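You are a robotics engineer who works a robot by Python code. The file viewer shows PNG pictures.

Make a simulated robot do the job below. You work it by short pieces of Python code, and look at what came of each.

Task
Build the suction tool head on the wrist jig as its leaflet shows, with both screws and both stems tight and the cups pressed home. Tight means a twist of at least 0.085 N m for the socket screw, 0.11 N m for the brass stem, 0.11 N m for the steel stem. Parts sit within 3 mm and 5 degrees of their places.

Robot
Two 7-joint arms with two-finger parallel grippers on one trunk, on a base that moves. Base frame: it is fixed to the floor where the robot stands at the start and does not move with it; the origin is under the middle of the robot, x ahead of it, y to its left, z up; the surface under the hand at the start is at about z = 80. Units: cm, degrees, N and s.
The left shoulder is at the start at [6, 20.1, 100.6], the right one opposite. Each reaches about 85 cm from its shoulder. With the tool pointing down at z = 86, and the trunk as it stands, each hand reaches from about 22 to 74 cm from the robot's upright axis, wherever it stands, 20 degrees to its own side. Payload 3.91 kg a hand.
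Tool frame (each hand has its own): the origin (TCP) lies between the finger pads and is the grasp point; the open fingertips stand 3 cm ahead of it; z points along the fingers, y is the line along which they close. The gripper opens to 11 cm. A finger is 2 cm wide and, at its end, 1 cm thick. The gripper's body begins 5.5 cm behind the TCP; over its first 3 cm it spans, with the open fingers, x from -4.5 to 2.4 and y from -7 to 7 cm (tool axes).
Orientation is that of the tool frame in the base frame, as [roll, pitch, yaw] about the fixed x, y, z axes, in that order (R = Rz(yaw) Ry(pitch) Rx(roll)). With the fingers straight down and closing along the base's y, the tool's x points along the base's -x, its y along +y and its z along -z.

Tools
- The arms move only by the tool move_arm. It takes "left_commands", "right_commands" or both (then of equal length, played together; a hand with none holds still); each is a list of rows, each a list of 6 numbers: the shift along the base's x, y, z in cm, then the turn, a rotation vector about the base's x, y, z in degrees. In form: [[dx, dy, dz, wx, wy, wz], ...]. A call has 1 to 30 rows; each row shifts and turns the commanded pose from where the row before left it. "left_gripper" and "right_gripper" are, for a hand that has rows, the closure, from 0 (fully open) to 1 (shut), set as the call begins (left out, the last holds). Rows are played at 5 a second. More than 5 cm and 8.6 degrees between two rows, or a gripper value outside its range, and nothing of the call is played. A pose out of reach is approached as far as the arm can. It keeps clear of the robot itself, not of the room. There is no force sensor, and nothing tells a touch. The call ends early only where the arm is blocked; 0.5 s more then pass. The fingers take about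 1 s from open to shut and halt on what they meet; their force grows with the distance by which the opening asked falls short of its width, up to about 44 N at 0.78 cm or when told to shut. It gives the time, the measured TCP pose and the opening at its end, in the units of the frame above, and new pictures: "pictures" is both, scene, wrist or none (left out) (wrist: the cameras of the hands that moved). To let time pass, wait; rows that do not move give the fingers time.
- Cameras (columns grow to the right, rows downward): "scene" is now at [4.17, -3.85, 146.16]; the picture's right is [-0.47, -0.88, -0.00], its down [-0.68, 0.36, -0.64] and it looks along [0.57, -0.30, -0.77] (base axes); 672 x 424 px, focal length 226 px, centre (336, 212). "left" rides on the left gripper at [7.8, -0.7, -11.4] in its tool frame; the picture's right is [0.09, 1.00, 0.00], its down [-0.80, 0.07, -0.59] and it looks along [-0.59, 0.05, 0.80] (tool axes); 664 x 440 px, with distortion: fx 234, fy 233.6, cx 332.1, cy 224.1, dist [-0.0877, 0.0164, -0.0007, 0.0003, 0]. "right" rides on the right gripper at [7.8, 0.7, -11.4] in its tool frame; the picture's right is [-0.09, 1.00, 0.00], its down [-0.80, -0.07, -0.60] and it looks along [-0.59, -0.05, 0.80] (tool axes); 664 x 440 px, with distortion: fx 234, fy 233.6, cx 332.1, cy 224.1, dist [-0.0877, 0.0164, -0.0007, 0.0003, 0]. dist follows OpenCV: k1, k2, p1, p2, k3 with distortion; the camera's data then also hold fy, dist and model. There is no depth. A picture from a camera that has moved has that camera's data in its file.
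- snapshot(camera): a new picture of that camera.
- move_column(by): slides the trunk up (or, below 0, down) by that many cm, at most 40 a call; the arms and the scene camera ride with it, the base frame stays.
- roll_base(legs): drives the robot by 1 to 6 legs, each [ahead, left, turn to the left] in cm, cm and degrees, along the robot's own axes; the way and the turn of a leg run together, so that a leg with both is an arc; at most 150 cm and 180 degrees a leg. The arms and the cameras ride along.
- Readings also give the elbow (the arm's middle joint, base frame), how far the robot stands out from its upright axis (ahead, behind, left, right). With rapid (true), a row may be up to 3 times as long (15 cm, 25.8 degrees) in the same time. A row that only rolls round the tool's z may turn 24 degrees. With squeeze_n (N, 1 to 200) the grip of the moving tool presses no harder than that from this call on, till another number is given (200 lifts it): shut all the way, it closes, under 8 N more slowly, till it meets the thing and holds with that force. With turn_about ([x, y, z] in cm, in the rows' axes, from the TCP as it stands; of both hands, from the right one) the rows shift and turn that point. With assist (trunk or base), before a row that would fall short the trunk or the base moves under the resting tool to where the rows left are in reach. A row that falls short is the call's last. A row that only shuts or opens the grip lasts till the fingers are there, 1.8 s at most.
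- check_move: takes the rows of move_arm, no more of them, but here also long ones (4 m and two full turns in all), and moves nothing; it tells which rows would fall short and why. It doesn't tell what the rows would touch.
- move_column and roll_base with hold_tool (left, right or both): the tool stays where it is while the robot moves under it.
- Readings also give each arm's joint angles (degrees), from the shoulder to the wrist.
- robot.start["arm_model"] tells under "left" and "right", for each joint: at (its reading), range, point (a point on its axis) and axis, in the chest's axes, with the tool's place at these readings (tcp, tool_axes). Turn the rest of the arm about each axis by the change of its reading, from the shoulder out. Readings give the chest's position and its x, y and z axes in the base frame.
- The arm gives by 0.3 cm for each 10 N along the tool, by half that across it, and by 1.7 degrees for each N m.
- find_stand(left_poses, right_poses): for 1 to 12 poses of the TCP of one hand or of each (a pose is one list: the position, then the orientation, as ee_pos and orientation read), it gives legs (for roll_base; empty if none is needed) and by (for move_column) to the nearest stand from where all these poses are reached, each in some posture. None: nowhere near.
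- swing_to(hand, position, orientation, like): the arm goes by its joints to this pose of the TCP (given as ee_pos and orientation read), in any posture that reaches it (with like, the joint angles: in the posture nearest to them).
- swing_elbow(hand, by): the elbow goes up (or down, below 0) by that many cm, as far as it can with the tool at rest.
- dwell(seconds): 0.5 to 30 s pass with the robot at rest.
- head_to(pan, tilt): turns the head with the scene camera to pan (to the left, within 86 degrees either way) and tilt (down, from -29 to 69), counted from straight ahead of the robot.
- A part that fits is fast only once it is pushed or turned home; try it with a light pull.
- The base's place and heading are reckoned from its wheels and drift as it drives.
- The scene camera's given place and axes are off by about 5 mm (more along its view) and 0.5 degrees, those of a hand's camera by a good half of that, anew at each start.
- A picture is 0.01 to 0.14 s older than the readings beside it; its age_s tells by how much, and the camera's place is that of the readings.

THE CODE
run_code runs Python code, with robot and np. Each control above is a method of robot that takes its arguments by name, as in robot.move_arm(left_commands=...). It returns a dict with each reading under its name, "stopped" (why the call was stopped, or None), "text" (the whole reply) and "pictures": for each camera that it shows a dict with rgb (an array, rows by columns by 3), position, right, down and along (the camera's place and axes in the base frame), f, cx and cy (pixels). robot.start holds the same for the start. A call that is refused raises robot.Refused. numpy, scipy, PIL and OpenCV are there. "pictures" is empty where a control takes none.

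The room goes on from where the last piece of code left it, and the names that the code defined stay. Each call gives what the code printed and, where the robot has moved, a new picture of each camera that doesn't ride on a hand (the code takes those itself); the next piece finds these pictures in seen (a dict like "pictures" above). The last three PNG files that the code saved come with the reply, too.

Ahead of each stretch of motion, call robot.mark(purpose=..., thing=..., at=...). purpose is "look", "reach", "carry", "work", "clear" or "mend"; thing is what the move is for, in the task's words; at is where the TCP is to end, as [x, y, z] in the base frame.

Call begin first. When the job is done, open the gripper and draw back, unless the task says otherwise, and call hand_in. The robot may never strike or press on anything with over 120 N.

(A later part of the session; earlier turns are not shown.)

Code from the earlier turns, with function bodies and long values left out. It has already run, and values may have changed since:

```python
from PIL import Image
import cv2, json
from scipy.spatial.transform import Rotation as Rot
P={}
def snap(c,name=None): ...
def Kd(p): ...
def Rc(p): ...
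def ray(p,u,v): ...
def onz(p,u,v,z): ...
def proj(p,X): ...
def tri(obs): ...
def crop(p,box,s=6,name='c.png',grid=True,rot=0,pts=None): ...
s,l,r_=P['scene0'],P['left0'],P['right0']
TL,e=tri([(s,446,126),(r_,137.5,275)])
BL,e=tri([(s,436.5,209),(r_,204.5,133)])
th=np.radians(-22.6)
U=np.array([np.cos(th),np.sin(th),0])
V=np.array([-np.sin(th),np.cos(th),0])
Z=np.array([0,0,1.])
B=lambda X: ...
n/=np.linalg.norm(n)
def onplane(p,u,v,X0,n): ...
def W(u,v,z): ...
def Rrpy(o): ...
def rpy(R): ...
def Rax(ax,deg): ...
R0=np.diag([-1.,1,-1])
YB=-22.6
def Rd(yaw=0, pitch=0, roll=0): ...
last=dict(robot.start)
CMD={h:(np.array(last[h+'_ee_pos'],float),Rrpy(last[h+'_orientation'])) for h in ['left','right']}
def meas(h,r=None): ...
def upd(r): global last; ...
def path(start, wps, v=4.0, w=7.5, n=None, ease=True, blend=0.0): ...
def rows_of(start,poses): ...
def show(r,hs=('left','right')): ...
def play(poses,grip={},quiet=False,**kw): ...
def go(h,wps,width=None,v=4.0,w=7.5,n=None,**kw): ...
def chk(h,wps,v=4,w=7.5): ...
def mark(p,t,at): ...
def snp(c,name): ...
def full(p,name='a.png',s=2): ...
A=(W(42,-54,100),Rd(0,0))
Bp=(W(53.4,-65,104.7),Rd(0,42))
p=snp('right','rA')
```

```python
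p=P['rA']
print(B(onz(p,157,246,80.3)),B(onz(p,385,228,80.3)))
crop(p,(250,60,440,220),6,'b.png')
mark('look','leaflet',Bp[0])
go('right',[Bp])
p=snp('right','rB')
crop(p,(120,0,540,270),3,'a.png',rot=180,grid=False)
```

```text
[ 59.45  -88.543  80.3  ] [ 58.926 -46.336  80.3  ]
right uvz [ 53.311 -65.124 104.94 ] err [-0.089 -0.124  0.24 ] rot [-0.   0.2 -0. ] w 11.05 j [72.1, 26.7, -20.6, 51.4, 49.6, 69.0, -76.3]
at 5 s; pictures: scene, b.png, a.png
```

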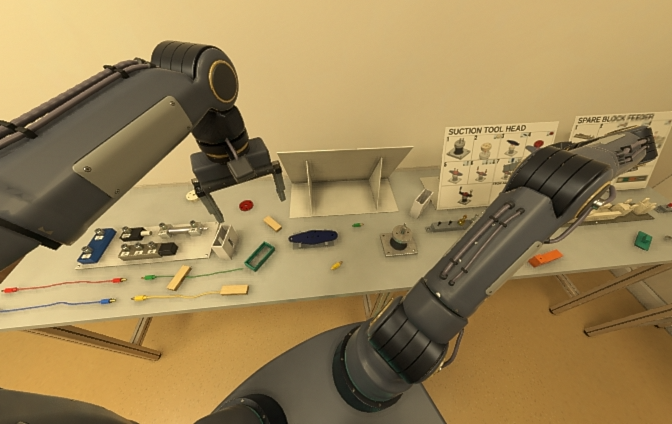

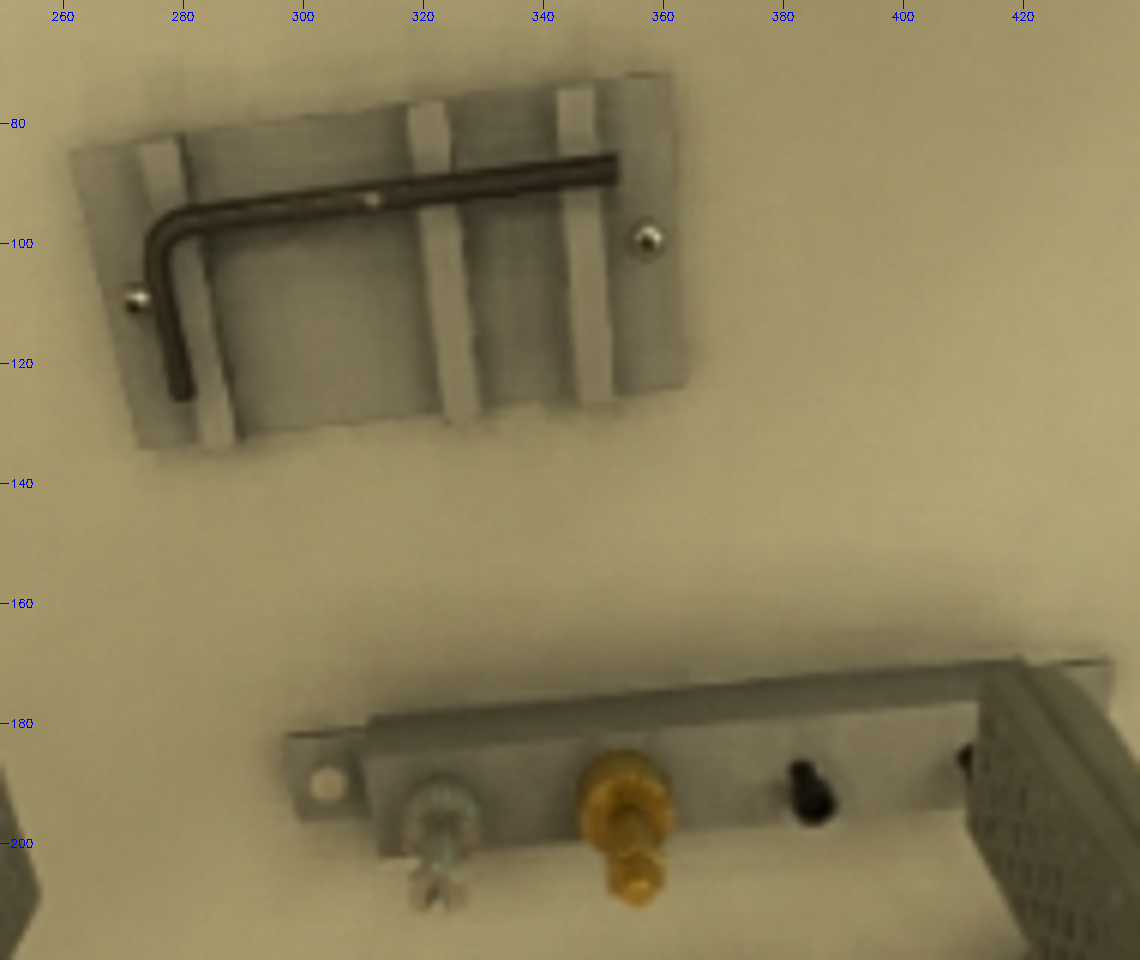

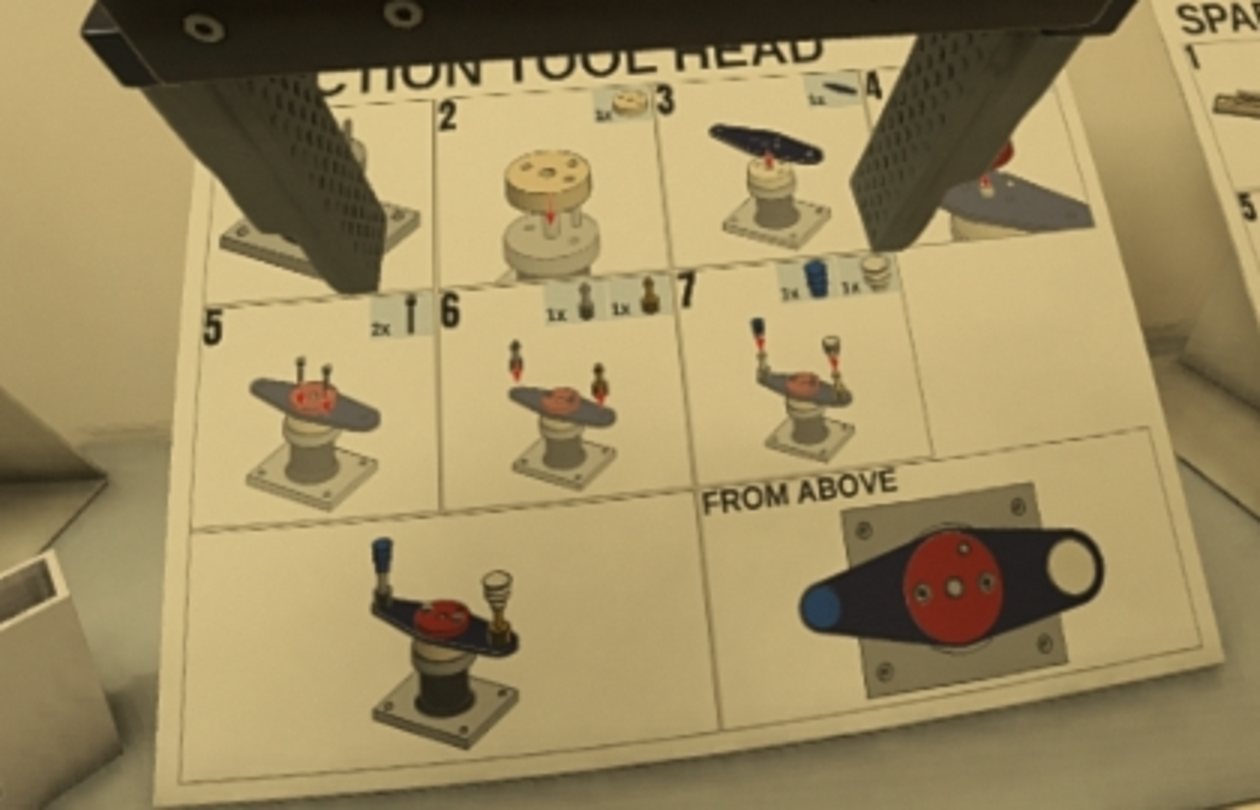

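```python
def avg(c,name,n=6):
    ps=[robot.snapshot(camera=c)['pictures'][c] for _ in range(n)]
    p=dict(ps[-1]);p['f32']=np.mean([q['rgb'].astype(np.float32) for q in ps],0);p['rgb']=np.round(p['f32']).astype(np.uint8)
    if c!='scene': p['tcp']=meas(c);p['hand']=c
    P[name]=p;return p
p=avg('right','rB')
crop(p,(230,95,400,245),7,'a.png',rot=180,grid=False)
crop(p,(160,10,440,110),5,'b.png',rot=180,grid=False)
q=avg('scene','s1')
crop(q,(470,100,672,290),6,'c.png')
```

```text
at 5 s; pictures: a.png, b.png, c.png
```

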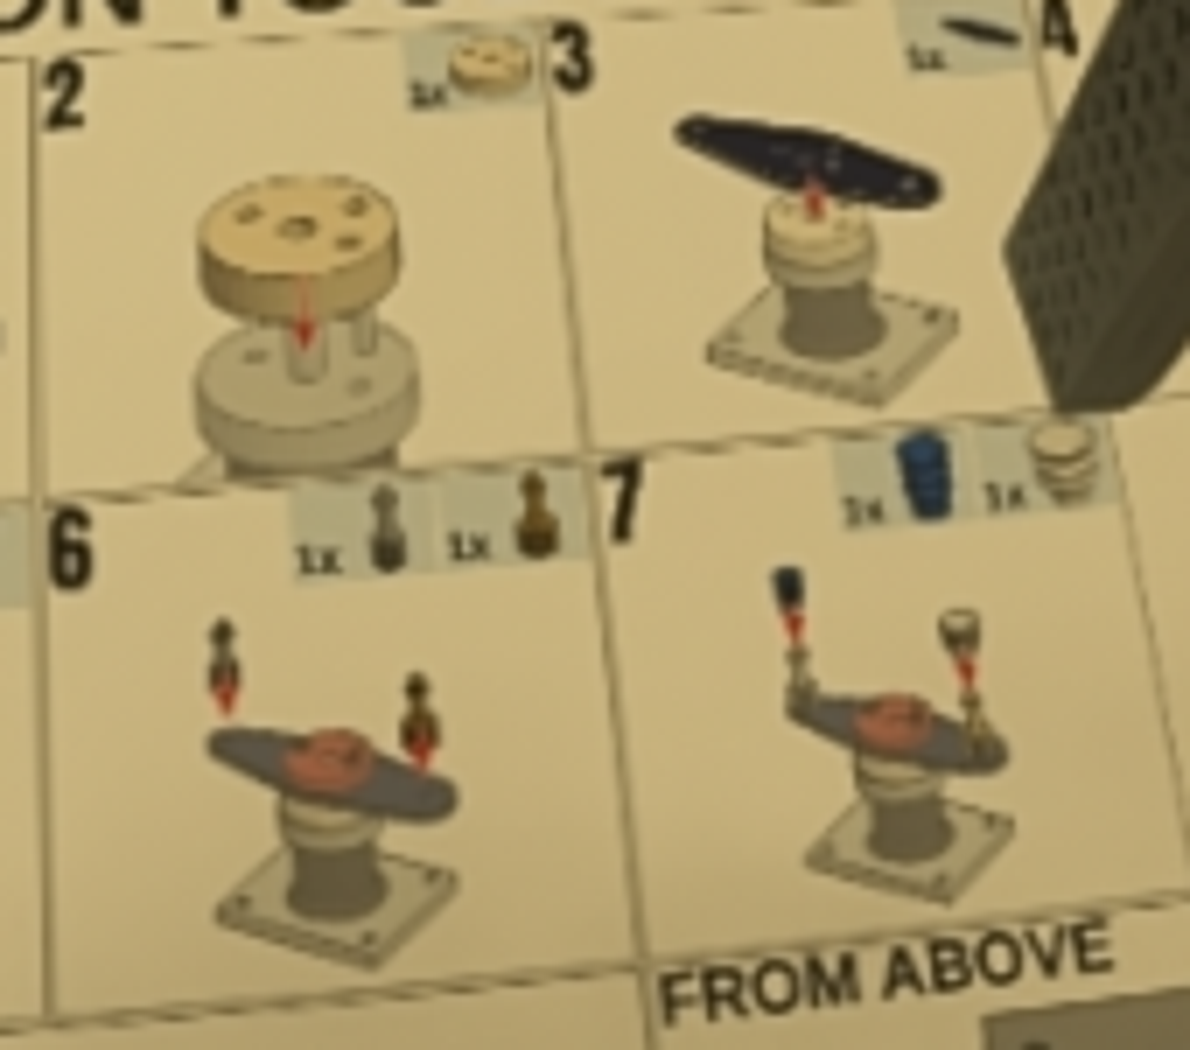

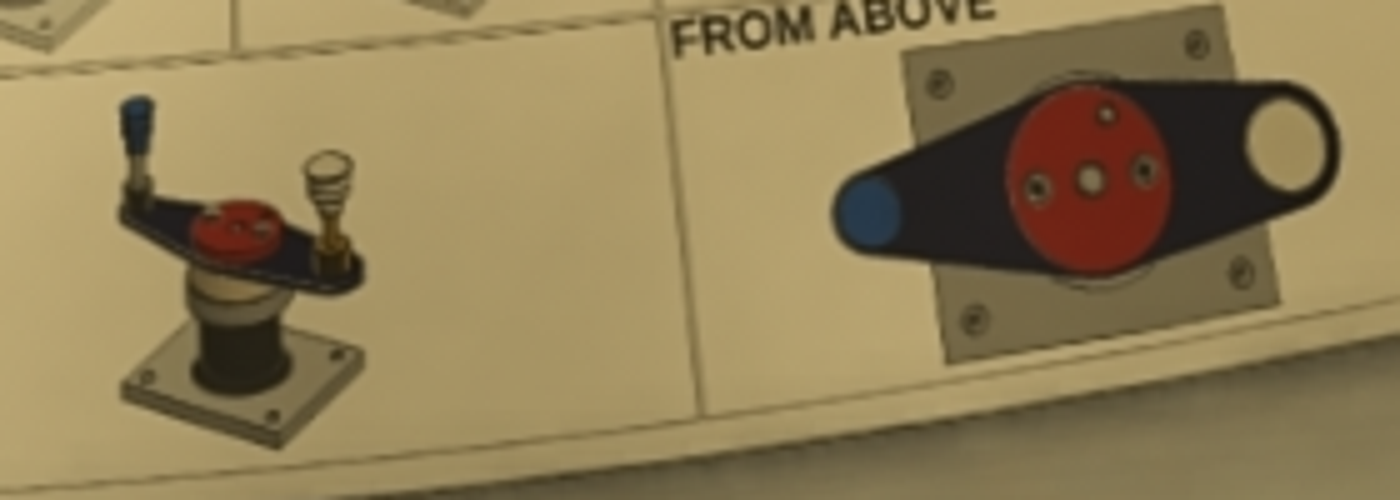

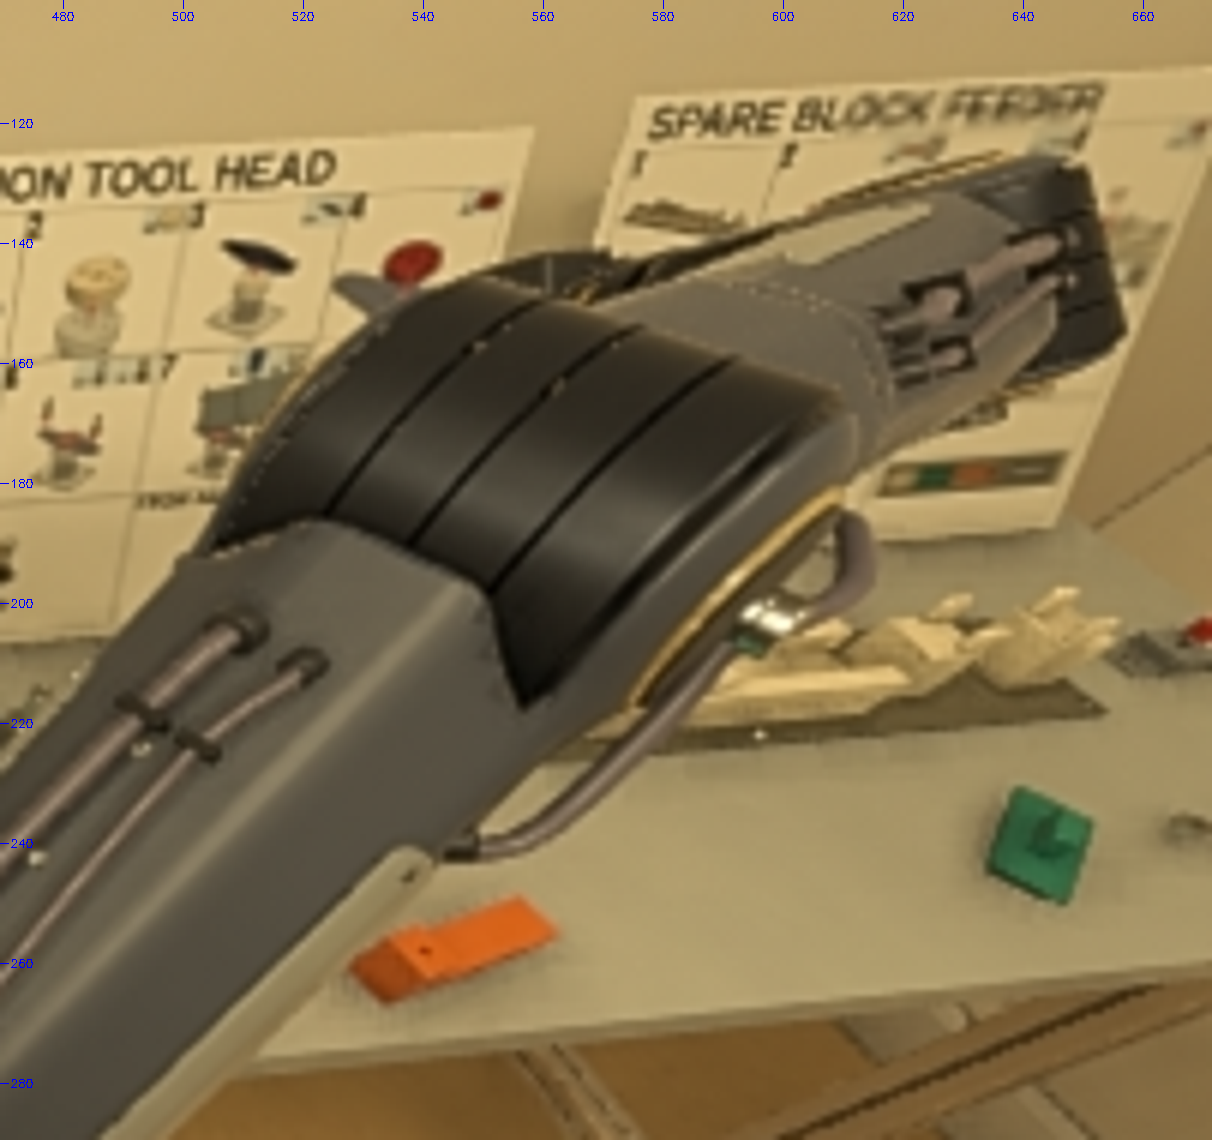

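```python
full(P['rB'],'a.png')
mark('look','white cup',CMD['right'][0])
r=upd(robot.head_to(pan=-78,tilt=38))
q=avg('scene','s2')
crop(q,(160,100,560,330),3,'b.png')
```

```text
at 7 s; pictures: scene, a.png, b.png
```

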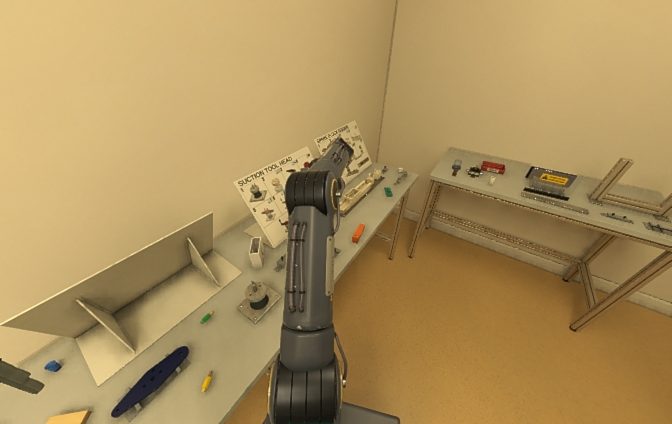

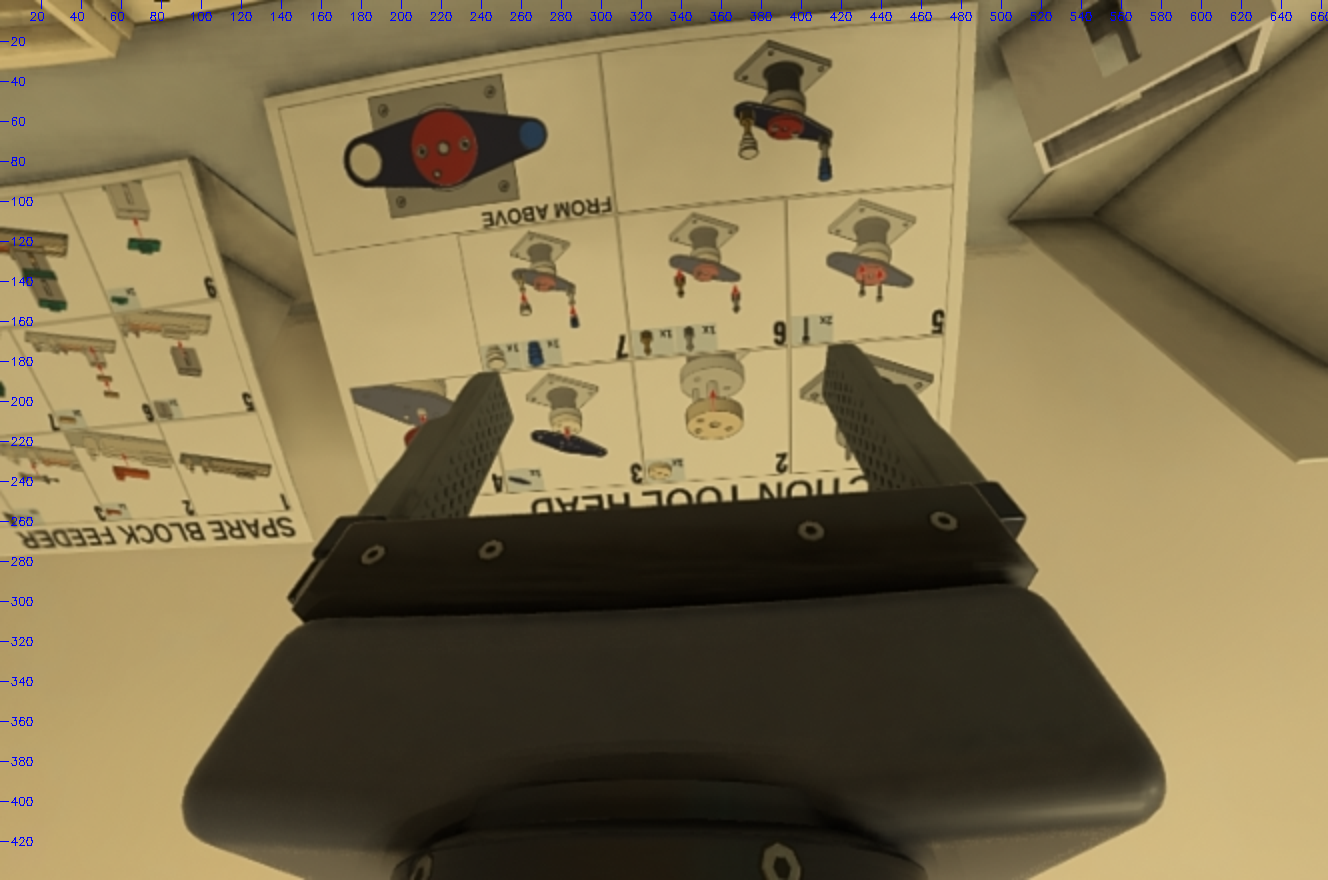

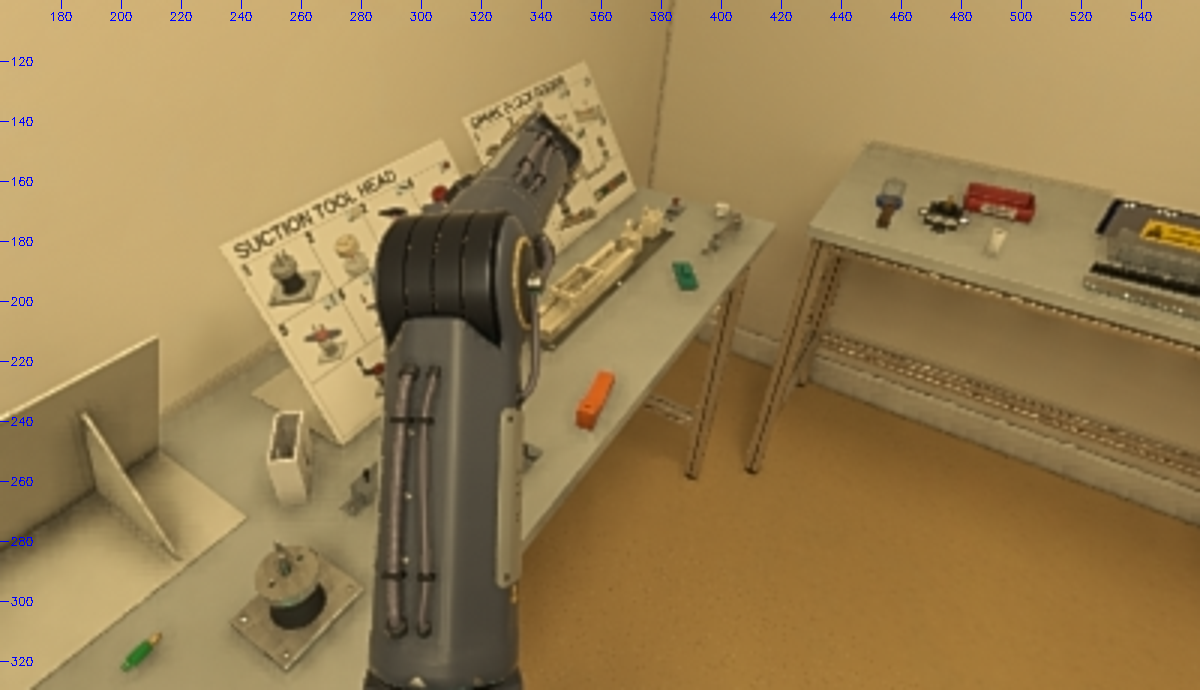

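```python
q=P['s2']
crop(q,(360,150,520,215),9,'a.png')
crop(q,(0,330,110,424),9,'b.png')
crop(q,(510,140,672,250),8,'c.png')
for n,(u,v) in dict(w1=(491,184),w2=(400,171),blue=(52,369),b2FL=(430,175),b2FR=(671,241),b1end=(418,175)).items(): print(n,B(onz(q,u,v,80)))
```

```text
w1 [  -7.117 -152.923   80.   ]
w2 [  42.43  -137.962   80.   ]
blue [74.739 15.821 80.   ]
b2FL [  25.193 -143.564   80.   ]
b2FR [ -74.992 -143.862   80.   ]
b1end [  31.285 -139.342   80.   ]
at 7 s; pictures: a.png, b.png, c.png
```

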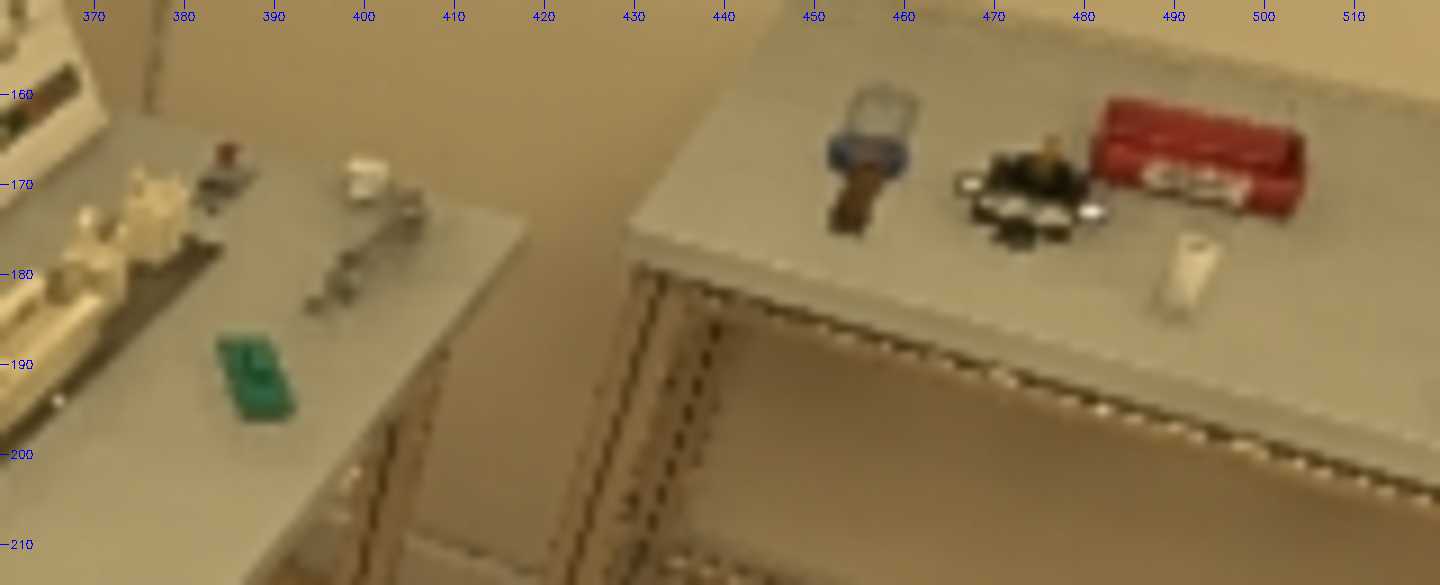

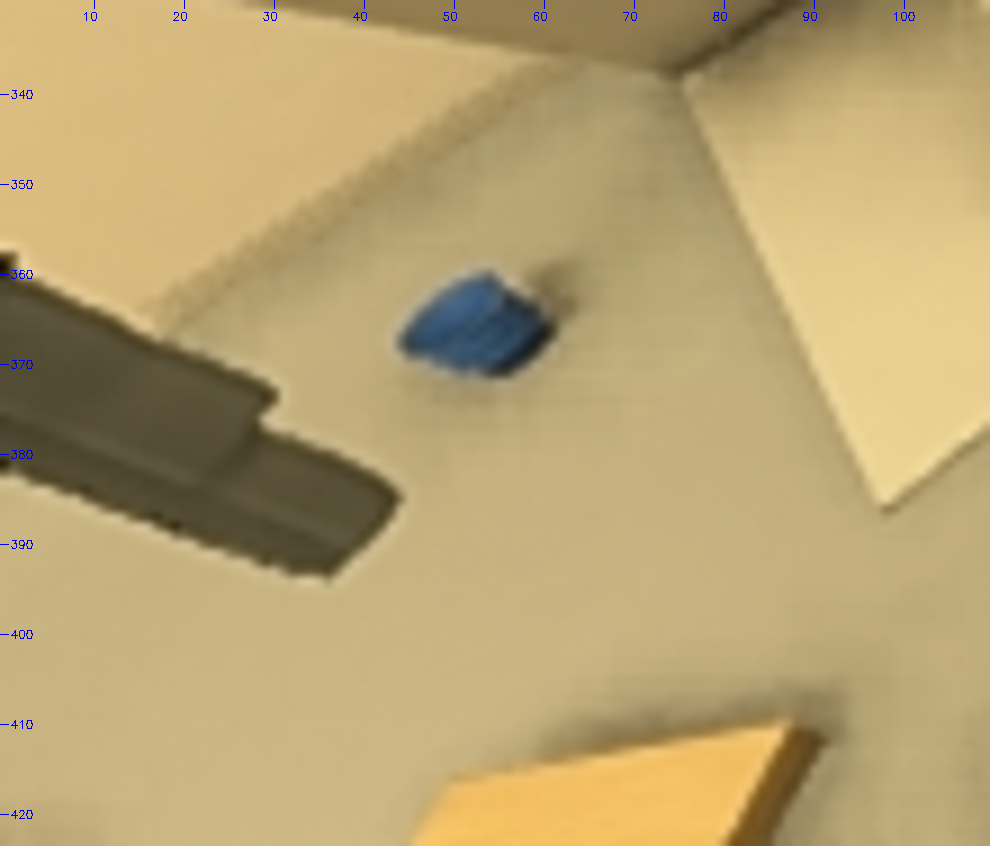

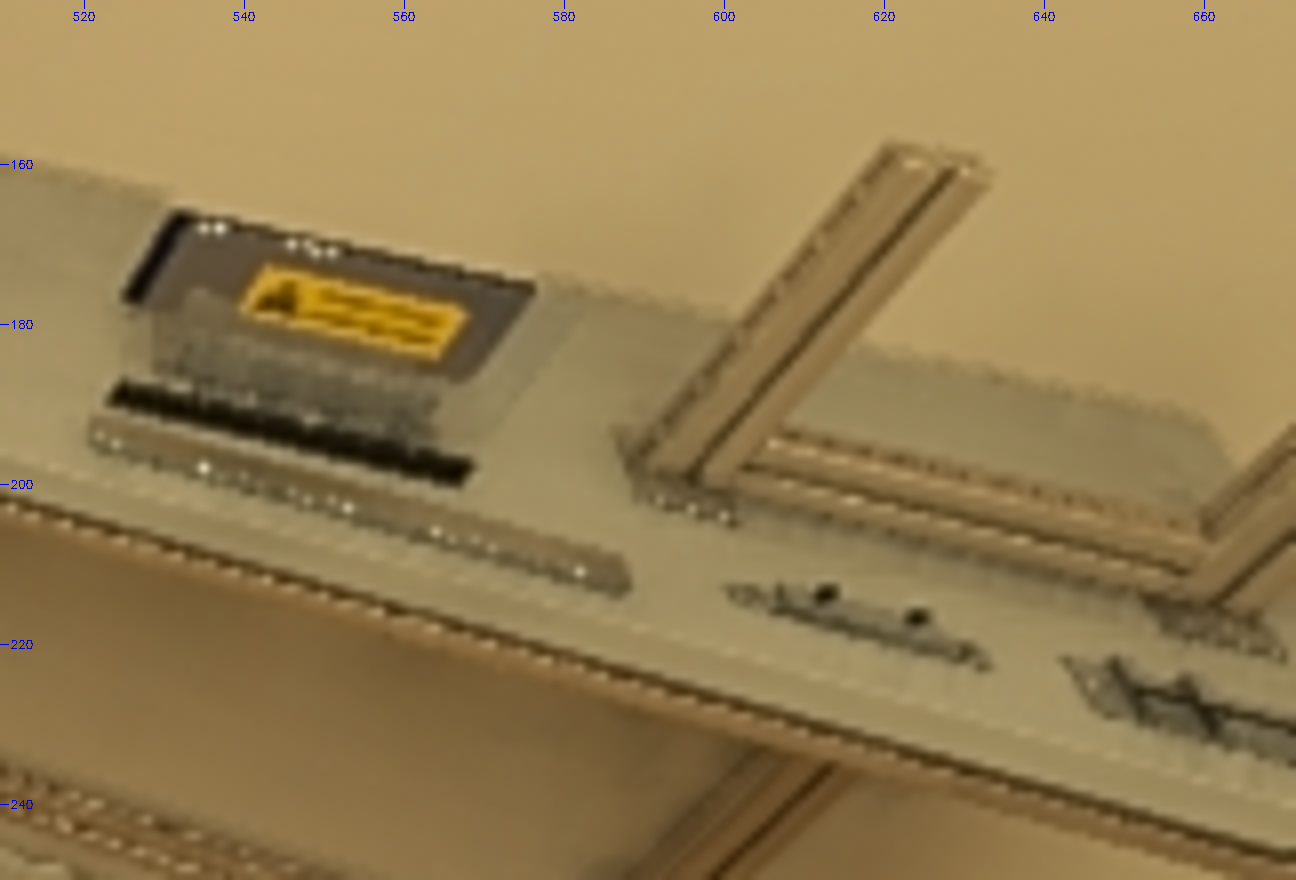

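```python
s=P['s1']
crop(s,(0,280,336,424),4,'a.png')
crop(s,(336,250,672,424),4,'b.png')
for n,(u,v) in dict(footL=(159,357),footR=(586,333)).items(): print(n,B(onz(s,u,v,0)))
print('right leg s2',B(onz(P['s2'],390,259,0)),B(onz(P['s2'],410,257,0)))
print('base front',tri([(l,350,47),(r_,452,42)]))
for z in (15,20,25,30): print(z,[onz(l,u,v,z) for u,v in [(280,5),(300,35),(350,47),(390,42),(415,15)]])
crop(l,(250,0,664,240),3,'c.png')
```

```text
footL [32.678 93.172  0.   ]
footR [  21.645 -149.551    0.   ]
right leg s2 [  36.212 -137.265    0.   ] [  23.175 -148.929    0.   ]
base front (array([24.763,  1.535, 36.773]), [array([ 0.6, -3.9]), array([-0.7,  3.8])])
15 [array([ 13.762, -24.518,  15.   ]), array([ 22.6  , -16.922,  15.   ]), array([24.932,  2.841, 15.   ]), array([21.639, 18.274, 15.   ]), array([12.029, 25.913, 15.   ])]
20 [array([ 14.467, -23.612,  20.   ]), array([ 22.911, -16.355,  20.   ]), array([25.139,  2.529, 20.   ]), array([21.993, 17.275, 20.   ]), array([12.811, 24.574, 20.   ])]
25 [array([ 15.171, -22.705,  25.   ]), array([ 23.221, -15.787,  25.   ]), array([25.346,  2.217, 25.   ]), array([22.346, 16.275, 25.   ]), array([13.592, 23.234, 25.   ])]
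30 [array([ 15.875, -21.799,  30.   ]), array([ 23.532, -15.219,  30.   ]), array([25.553,  1.904, 30.   ]), array([22.7  , 15.276, 30.   ]), array([14.374, 21.894, 30.   ])]
at 7 s; pictures: a.png, b.png, c.png
```

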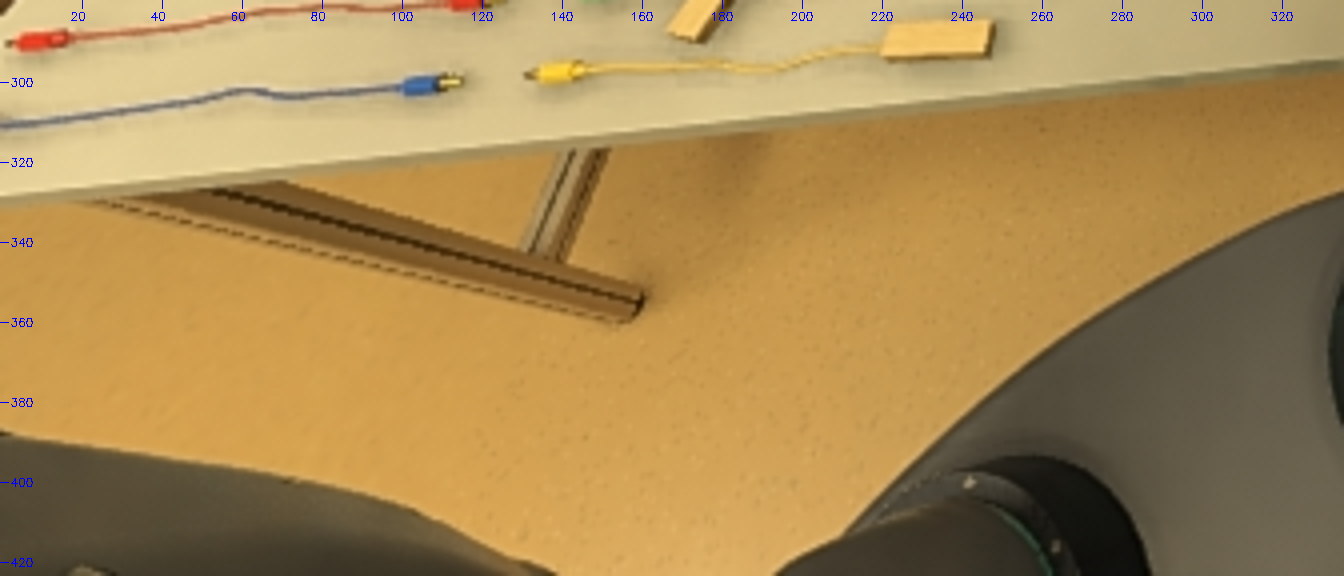

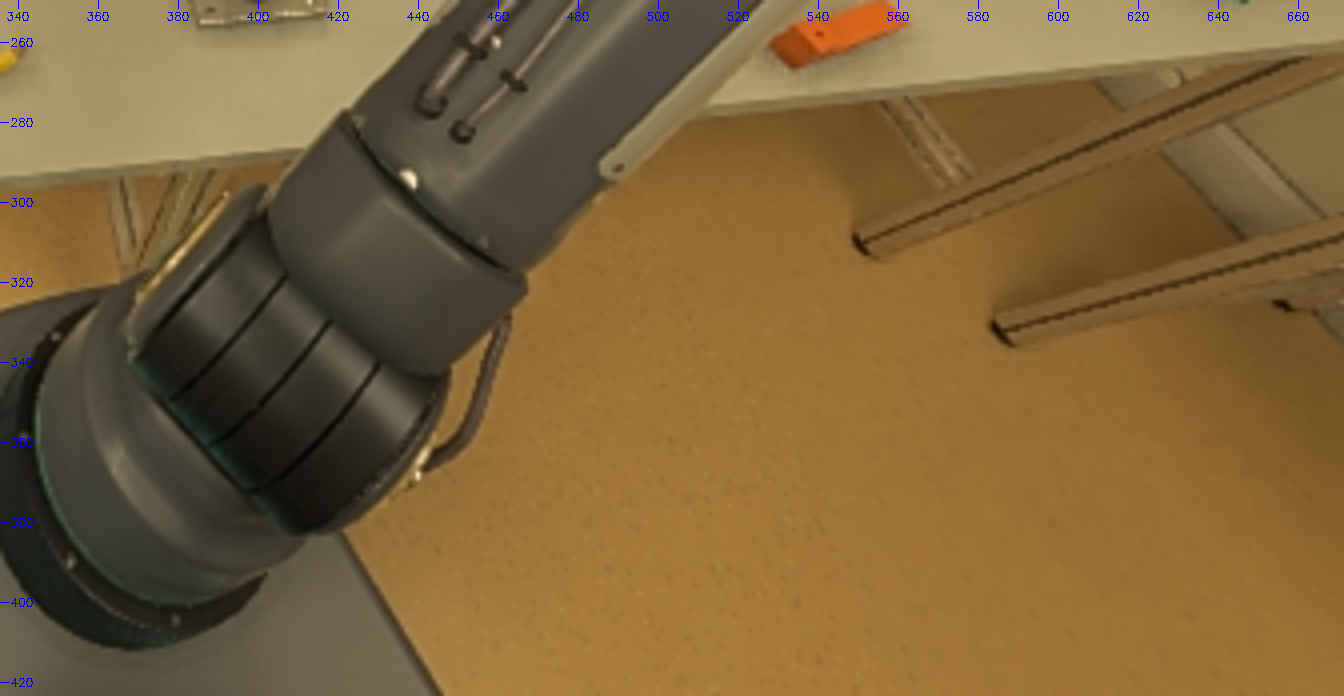

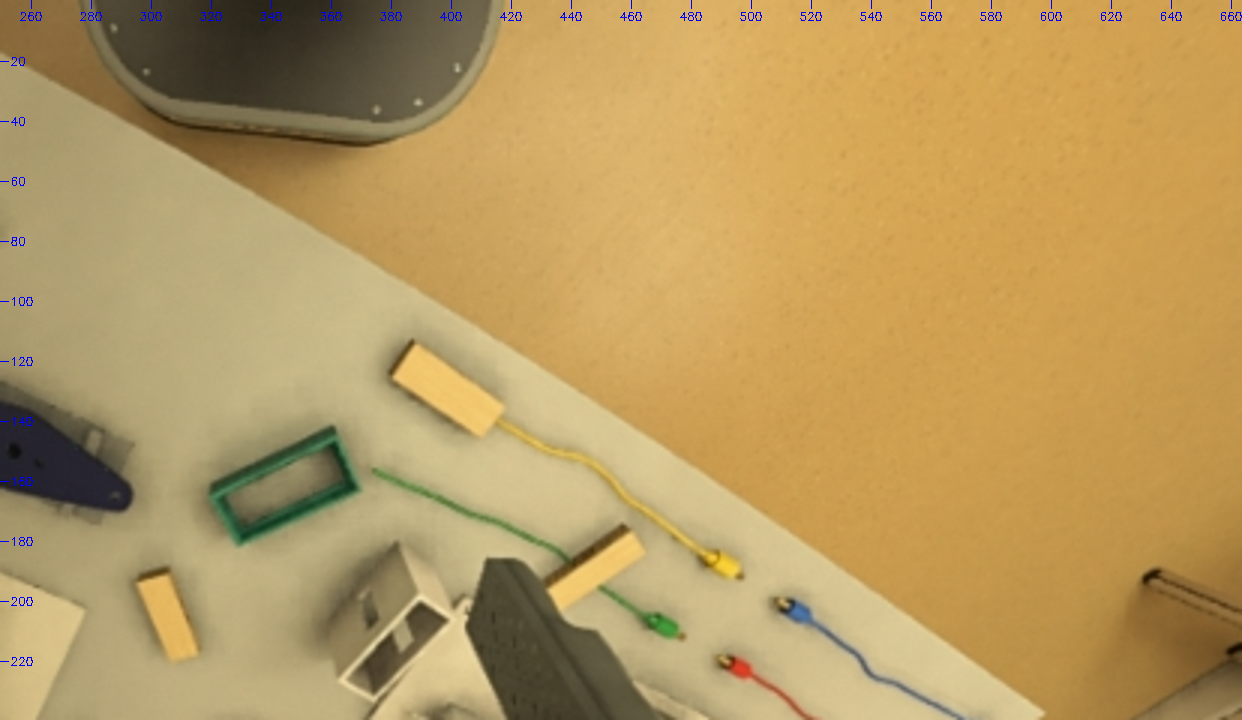

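```python
def sync():
    for h in ['left','right']: CMD[h]=meas(h)
def leg_to(u,v,head):
    x,y,hd=last['robot x, y, heading'];T=W(u,v,0)[:2]-[x,y]
    a=np.radians(hd);d=np.array([[np.cos(a),np.sin(a)],[-np.sin(a),np.cos(a)]])@T
    t=np.radians(head-hd)
    if abs(t)>1e-4: d=np.linalg.solve(np.array([[np.sin(t),-(1-np.cos(t))],[1-np.cos(t),np.sin(t)]])/t,d)
    return [float(d[0]),float(d[1]),float(head-hd)]
mark('reach','spacer and red disc',[38,-24,108])
go('right',[(np.array([38,-24,108.]),R0)],v=4.6)
p=avg('right','rC',3)
mark('reach','spacer and red disc',W(44.5,33.5,116))
lg=leg_to(7,37,YB);print(lg)
r=upd(robot.roll_base(legs=[lg]));print(r['text']);sync()
r=upd(robot.head_to(pan=0,tilt=48))
avg('scene','s3');avg('left','l3');avg('right','r3')
full(P['l3'],'a.png');full(P['r3'],'b.png')
```

```text
right uvz [ 44.005  -7.484 108.14 ] err [-0.3   0.07  0.14] rot [ 0.39 -0.16 -0.3 ] w 11.05 j [17.7, 3.2, 30.0, 98.3, -21.2, 83.6, 15.9]
[14.22003258211712, 35.216936203657546, -22.700000000000003]
t: 13.0
left_ee_pos: [54.17, 13.49, 115.95]
left_orientation: [179.8, -0.2, 157.3]
left_width: 11.01
left_joint angles: [-48.6, 27.9, -1.4, 69.9, -12.9, 97.1, 47.3]
left_elbow: [43.62, 42.76, 132.54]
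right_ee_pos: [46.74, -5.39, 108.23]
right_orientation: [179.8, 0.3, 156.9]
right_width: 11.05
right_joint angles: [17.7, 3.2, 30.0, 98.3, -21.3, 83.6, 15.9]
right_elbow: [15.67, -1.55, 132.33]
trunk travel left (down, up): [-45.0, 14.0]
robot x, y, heading: [21.05, 31.36, -22.6]
stands out: [42.9, 28.7, 29.8, 39.3]
chest position: [21.0, 31.22, 100.62]
chest axes: [[0.9226, -0.3858, -0.0014], [0.3858, 0.9226, 0.0006], [0.0011, -0.0011, 1.0]]
head pan, tilt: [-77.9, 38.0]
at 15 s; pictures: scene, a.png, b.png
```

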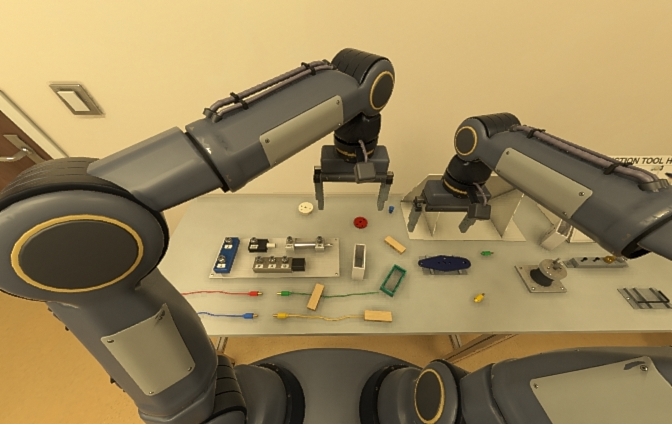

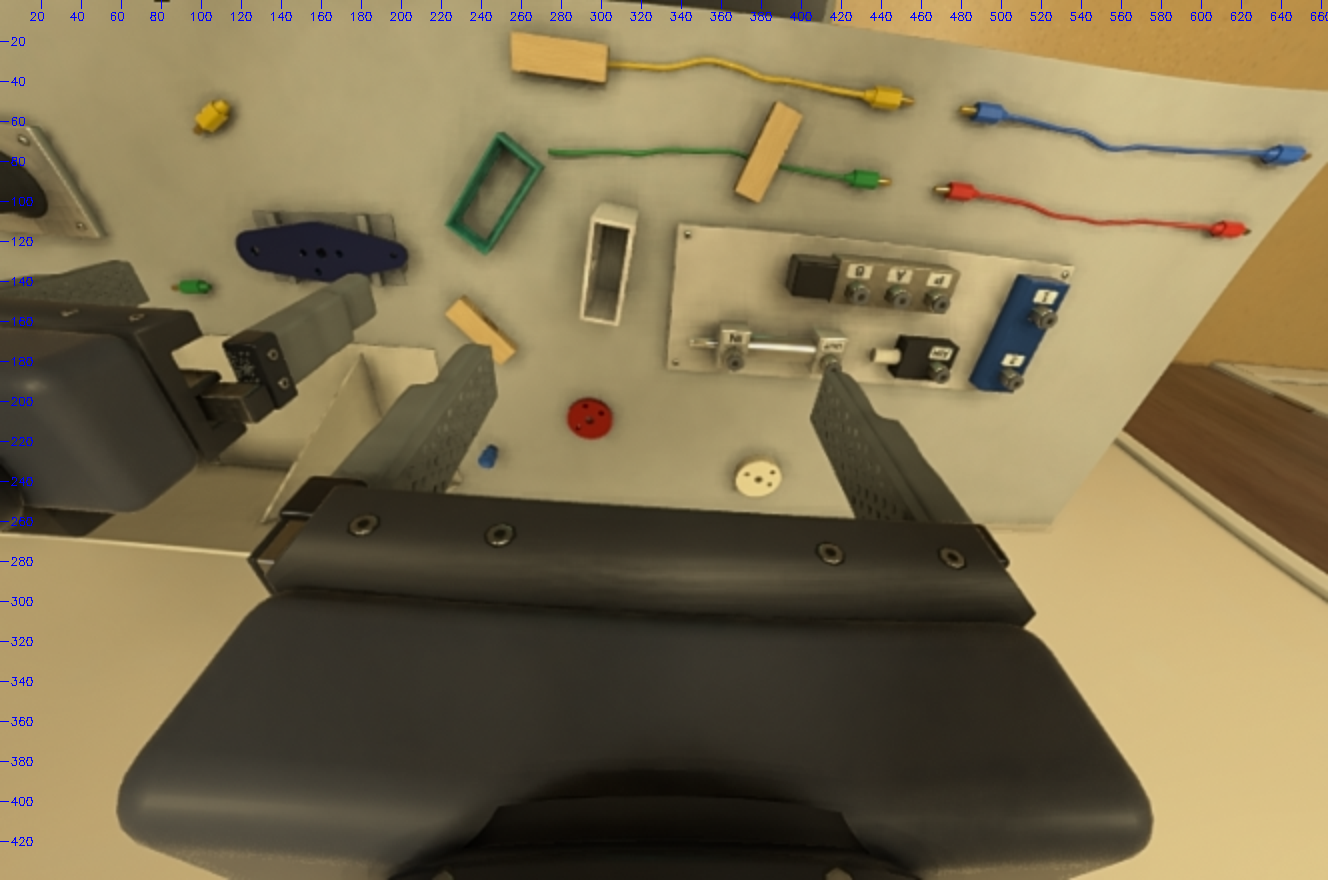

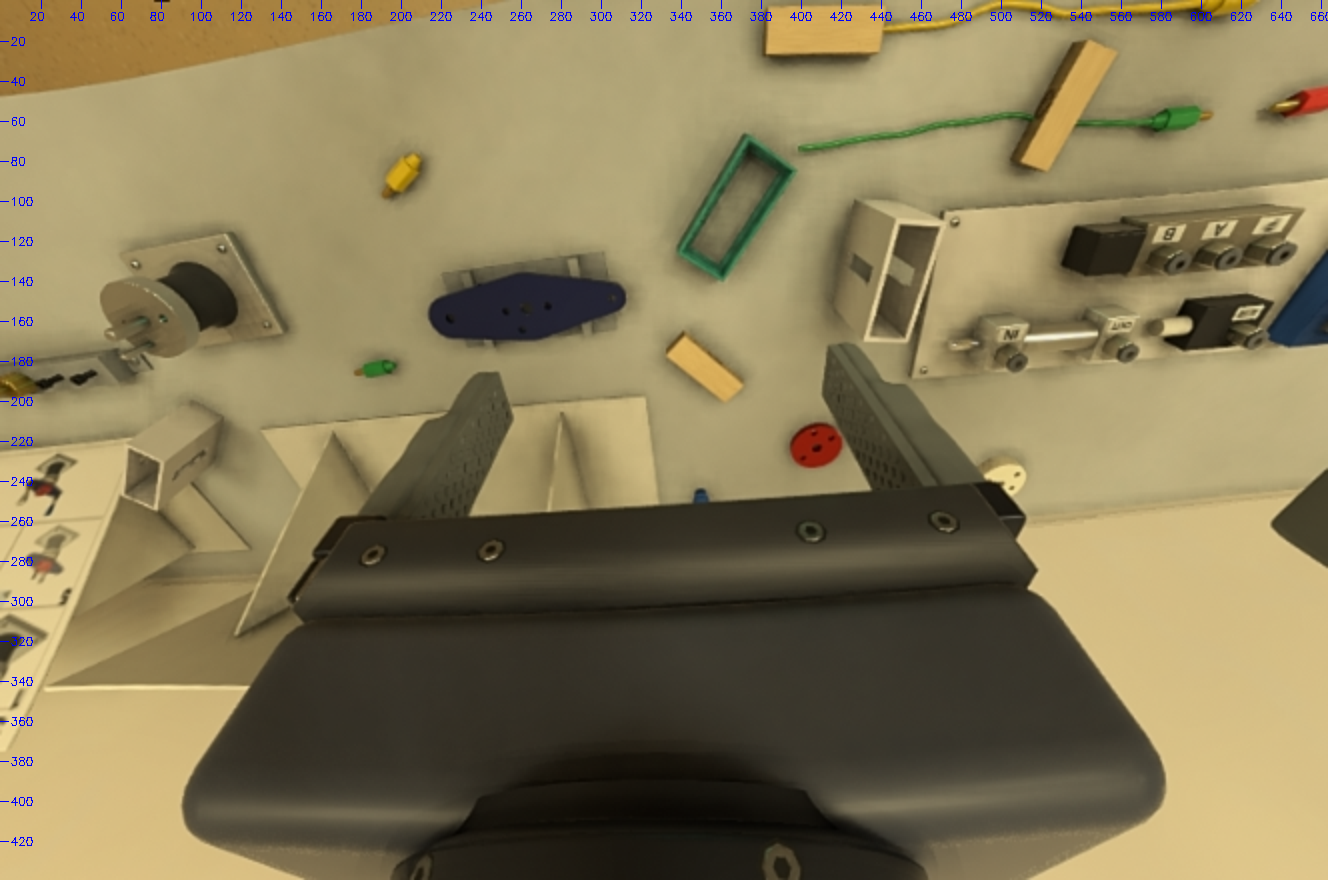

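```python
def samp(p,X):
    sh=X.shape[:-1];X=X.reshape(-1,3);K,d=Kd(p)
    Xc=(X-p['position'])@Rc(p).T;x=Xc[:,0]/Xc[:,2];y=Xc[:,1]/Xc[:,2];r2=x*x+y*y
    k=1+d[0]*r2+d[1]*r2*r2
    xd=x*k+2*d[2]*x*y+d[3]*(r2+2*x*x);yd=y*k+d[2]*(r2+2*y*y)+2*d[3]*x*y
    mx=(K[0,0]*xd+K[0,2]).reshape(sh).astype(np.float32);my=(K[1,1]*yd+K[1,2]).reshape(sh).astype(np.float32)
    return cv2.remap(p.get('f32',p['rgb']).astype(np.float32),mx,my,cv2.INTER_CUBIC)
def ortho(p,c,half=4,N=440,pts=None,gain=1.0,gam=1.0):
    t=(np.arange(N)+.5)/N*2*half-half
    X=W(*c)[None,None]-t[:,None,None]*U-t[None,:,None]*V
    a=np.ascontiguousarray(np.clip(255*(np.clip(samp(p,X)*gain,0,255)/255)**gam,0,255).astype(np.uint8))
    px=lambda d:int(round((half-d)/2/half*N-.5))
    st=1 if half<=6 else 2
    for k in range(int(np.ceil(c[0]-half)),int(c[0]+half)+1,st):
        y=px(k-c[0]);cv2.line(a,(0,y),(8,y),(0,0,255),1);cv2.putText(a,str(k),(10,y+4),0,.38,(0,0,255),1)
    for k in range(int(np.ceil(c[1]-half)),int(np.floor(c[1]+half))+1,st):
        x=px(k-c[1]);cv2.line(a,(x,0),(x,8),(0,0,255),1);cv2.putText(a,str(k),(x-10,20),0,.38,(0,0,255),1)
    if pts is not None:
        for q in pts:
            cv2.drawMarker(a,(px(q[1]-c[1]),px(q[0]-c[0])),(255,0,255),cv2.MARKER_CROSS,9,1)
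            if len(q)>2: cv2.circle(a,(px(q[1]-c[1]),px(q[0]-c[0])),int(round(q[2]/2/half*N)),(0,255,0),1)
    return a
def sheet(ims,name='a.png',cols=3):
    h=max(i.shape[0] for i in ims);w=max(i.shape[1] for i in ims);rows=(len(ims)+cols-1)//cols
    o=np.zeros((rows*h,min(cols,len(ims))*w,3),np.uint8)
    for k,i in enumerate(ims): o[k//cols*h:k//cols*h+i.shape[0],k%cols*w:k%cols*w+i.shape[1]]=i
    Image.fromarray(o).save(name)
l3,r3,s3=P['l3'],P['r3'],P['s3']
X,e=tri([(l3,295,210),(r3,408,223.5),(s3,360,222)]);print(B(X),e);red=B(X)
X,e=tri([(l3,379,240),(s3,305.5,207)]);print(B(X),e)
sp=B(onz(l3,379,240,81.2));print(sp)
sheet([ortho(l3,sp),ortho(l3,(red[0],red[1],80.6),gain=1.3),ortho(r3,(red[0],red[1],80.6),gain=1.3),ortho(P['right0'],(44.7,-27.4,87),5),ortho(P['rC'],(44.7,-27.4,87),5),ortho(r3,(47.5,1.5,82),8,gam=.6)])
```

```text
[67.932 26.966 79.676] [array([ 2.7, -0.6]), array([-0.5, -1.6]), array([ 1.5, -1.4])]
[79.158 49.905 75.464] [array([-0.1, -0.2]), array([-0.1, -0.1])]
[74.526 48.019 81.2  ]
at 15 s; pictures: a.png
```

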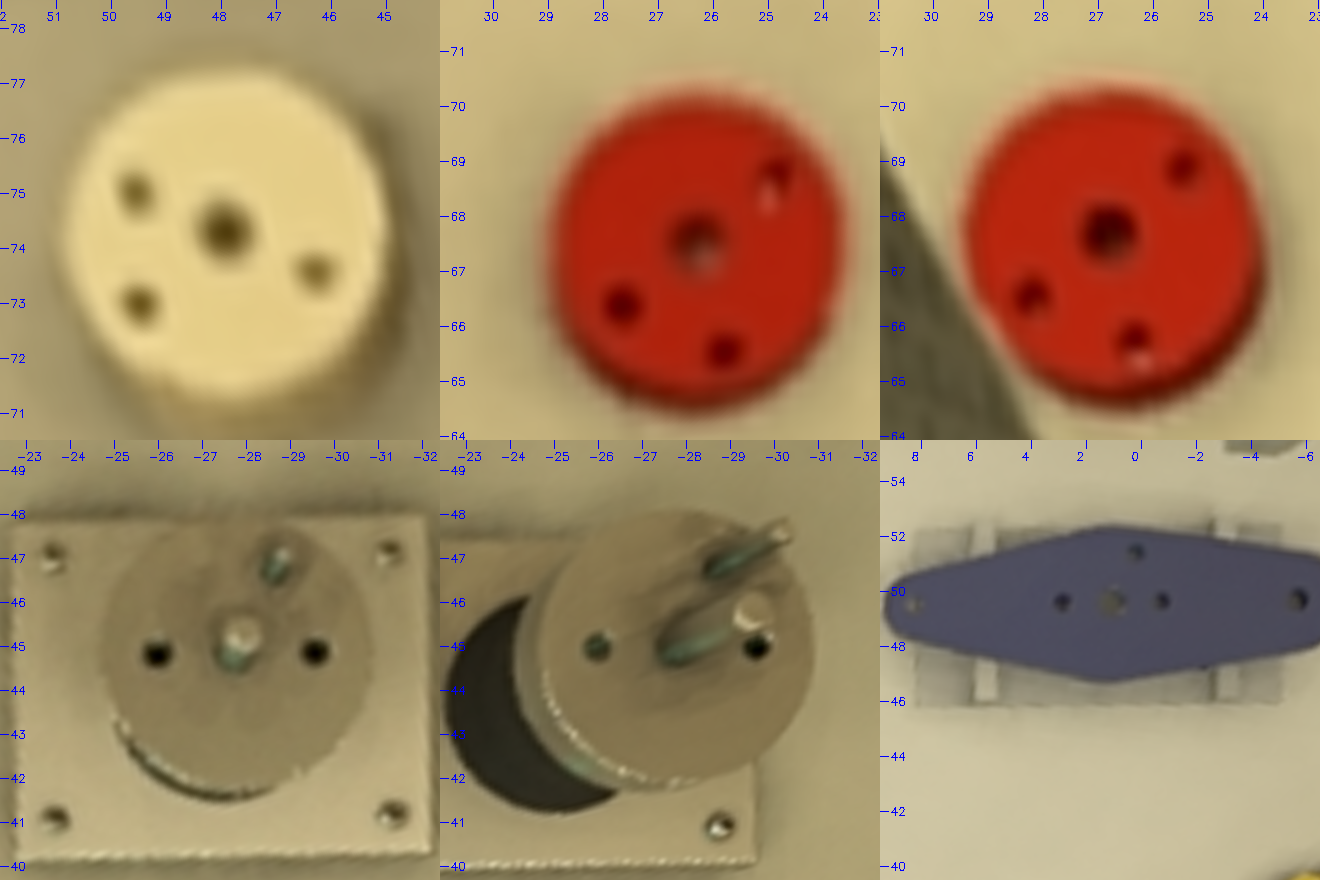

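```python
X,e=tri([(P['scene0'],413,147),(P['rB'],648,230),(P['rA'],573,414),(r3,22,343)]);print(B(X),e)
X,e=tri([(P['scene0'],277,152),(P['s2'],1,325)]);print(B(X),e)
for z in (104,105,106): print(B(onz(P['scene0'],277,152,z)),B(onz(P['scene0'],413,147,z)))
sheet([ortho(l3,(70,55,80),24,660),ortho(s3,(66,25,80),24,660)],cols=2)
crop(l3,(440,180,664,330),5,'b.png')
crop(s3,(60,130,260,330),5,'c.png')
```

```text
[ 63.405 -31.805 106.12 ] [array([ 1.8, -2.8]), array([ 5.3, -2.3]), array([-0.4, -3.2]), array([ 4.7, -2.5])]
[ 67.513  10.985 103.557] [array([-0. , -0.9]), array([1. , 1.2])]
[ 66.387  10.814 104.   ] [ 64.996 -32.318 104.   ]
[ 64.939  10.511 105.   ] [ 63.581 -31.598 105.   ]
[ 63.49   10.209 106.   ] [ 62.165 -30.877 106.   ]
at 15 s; pictures: a.png, b.png, c.png
```

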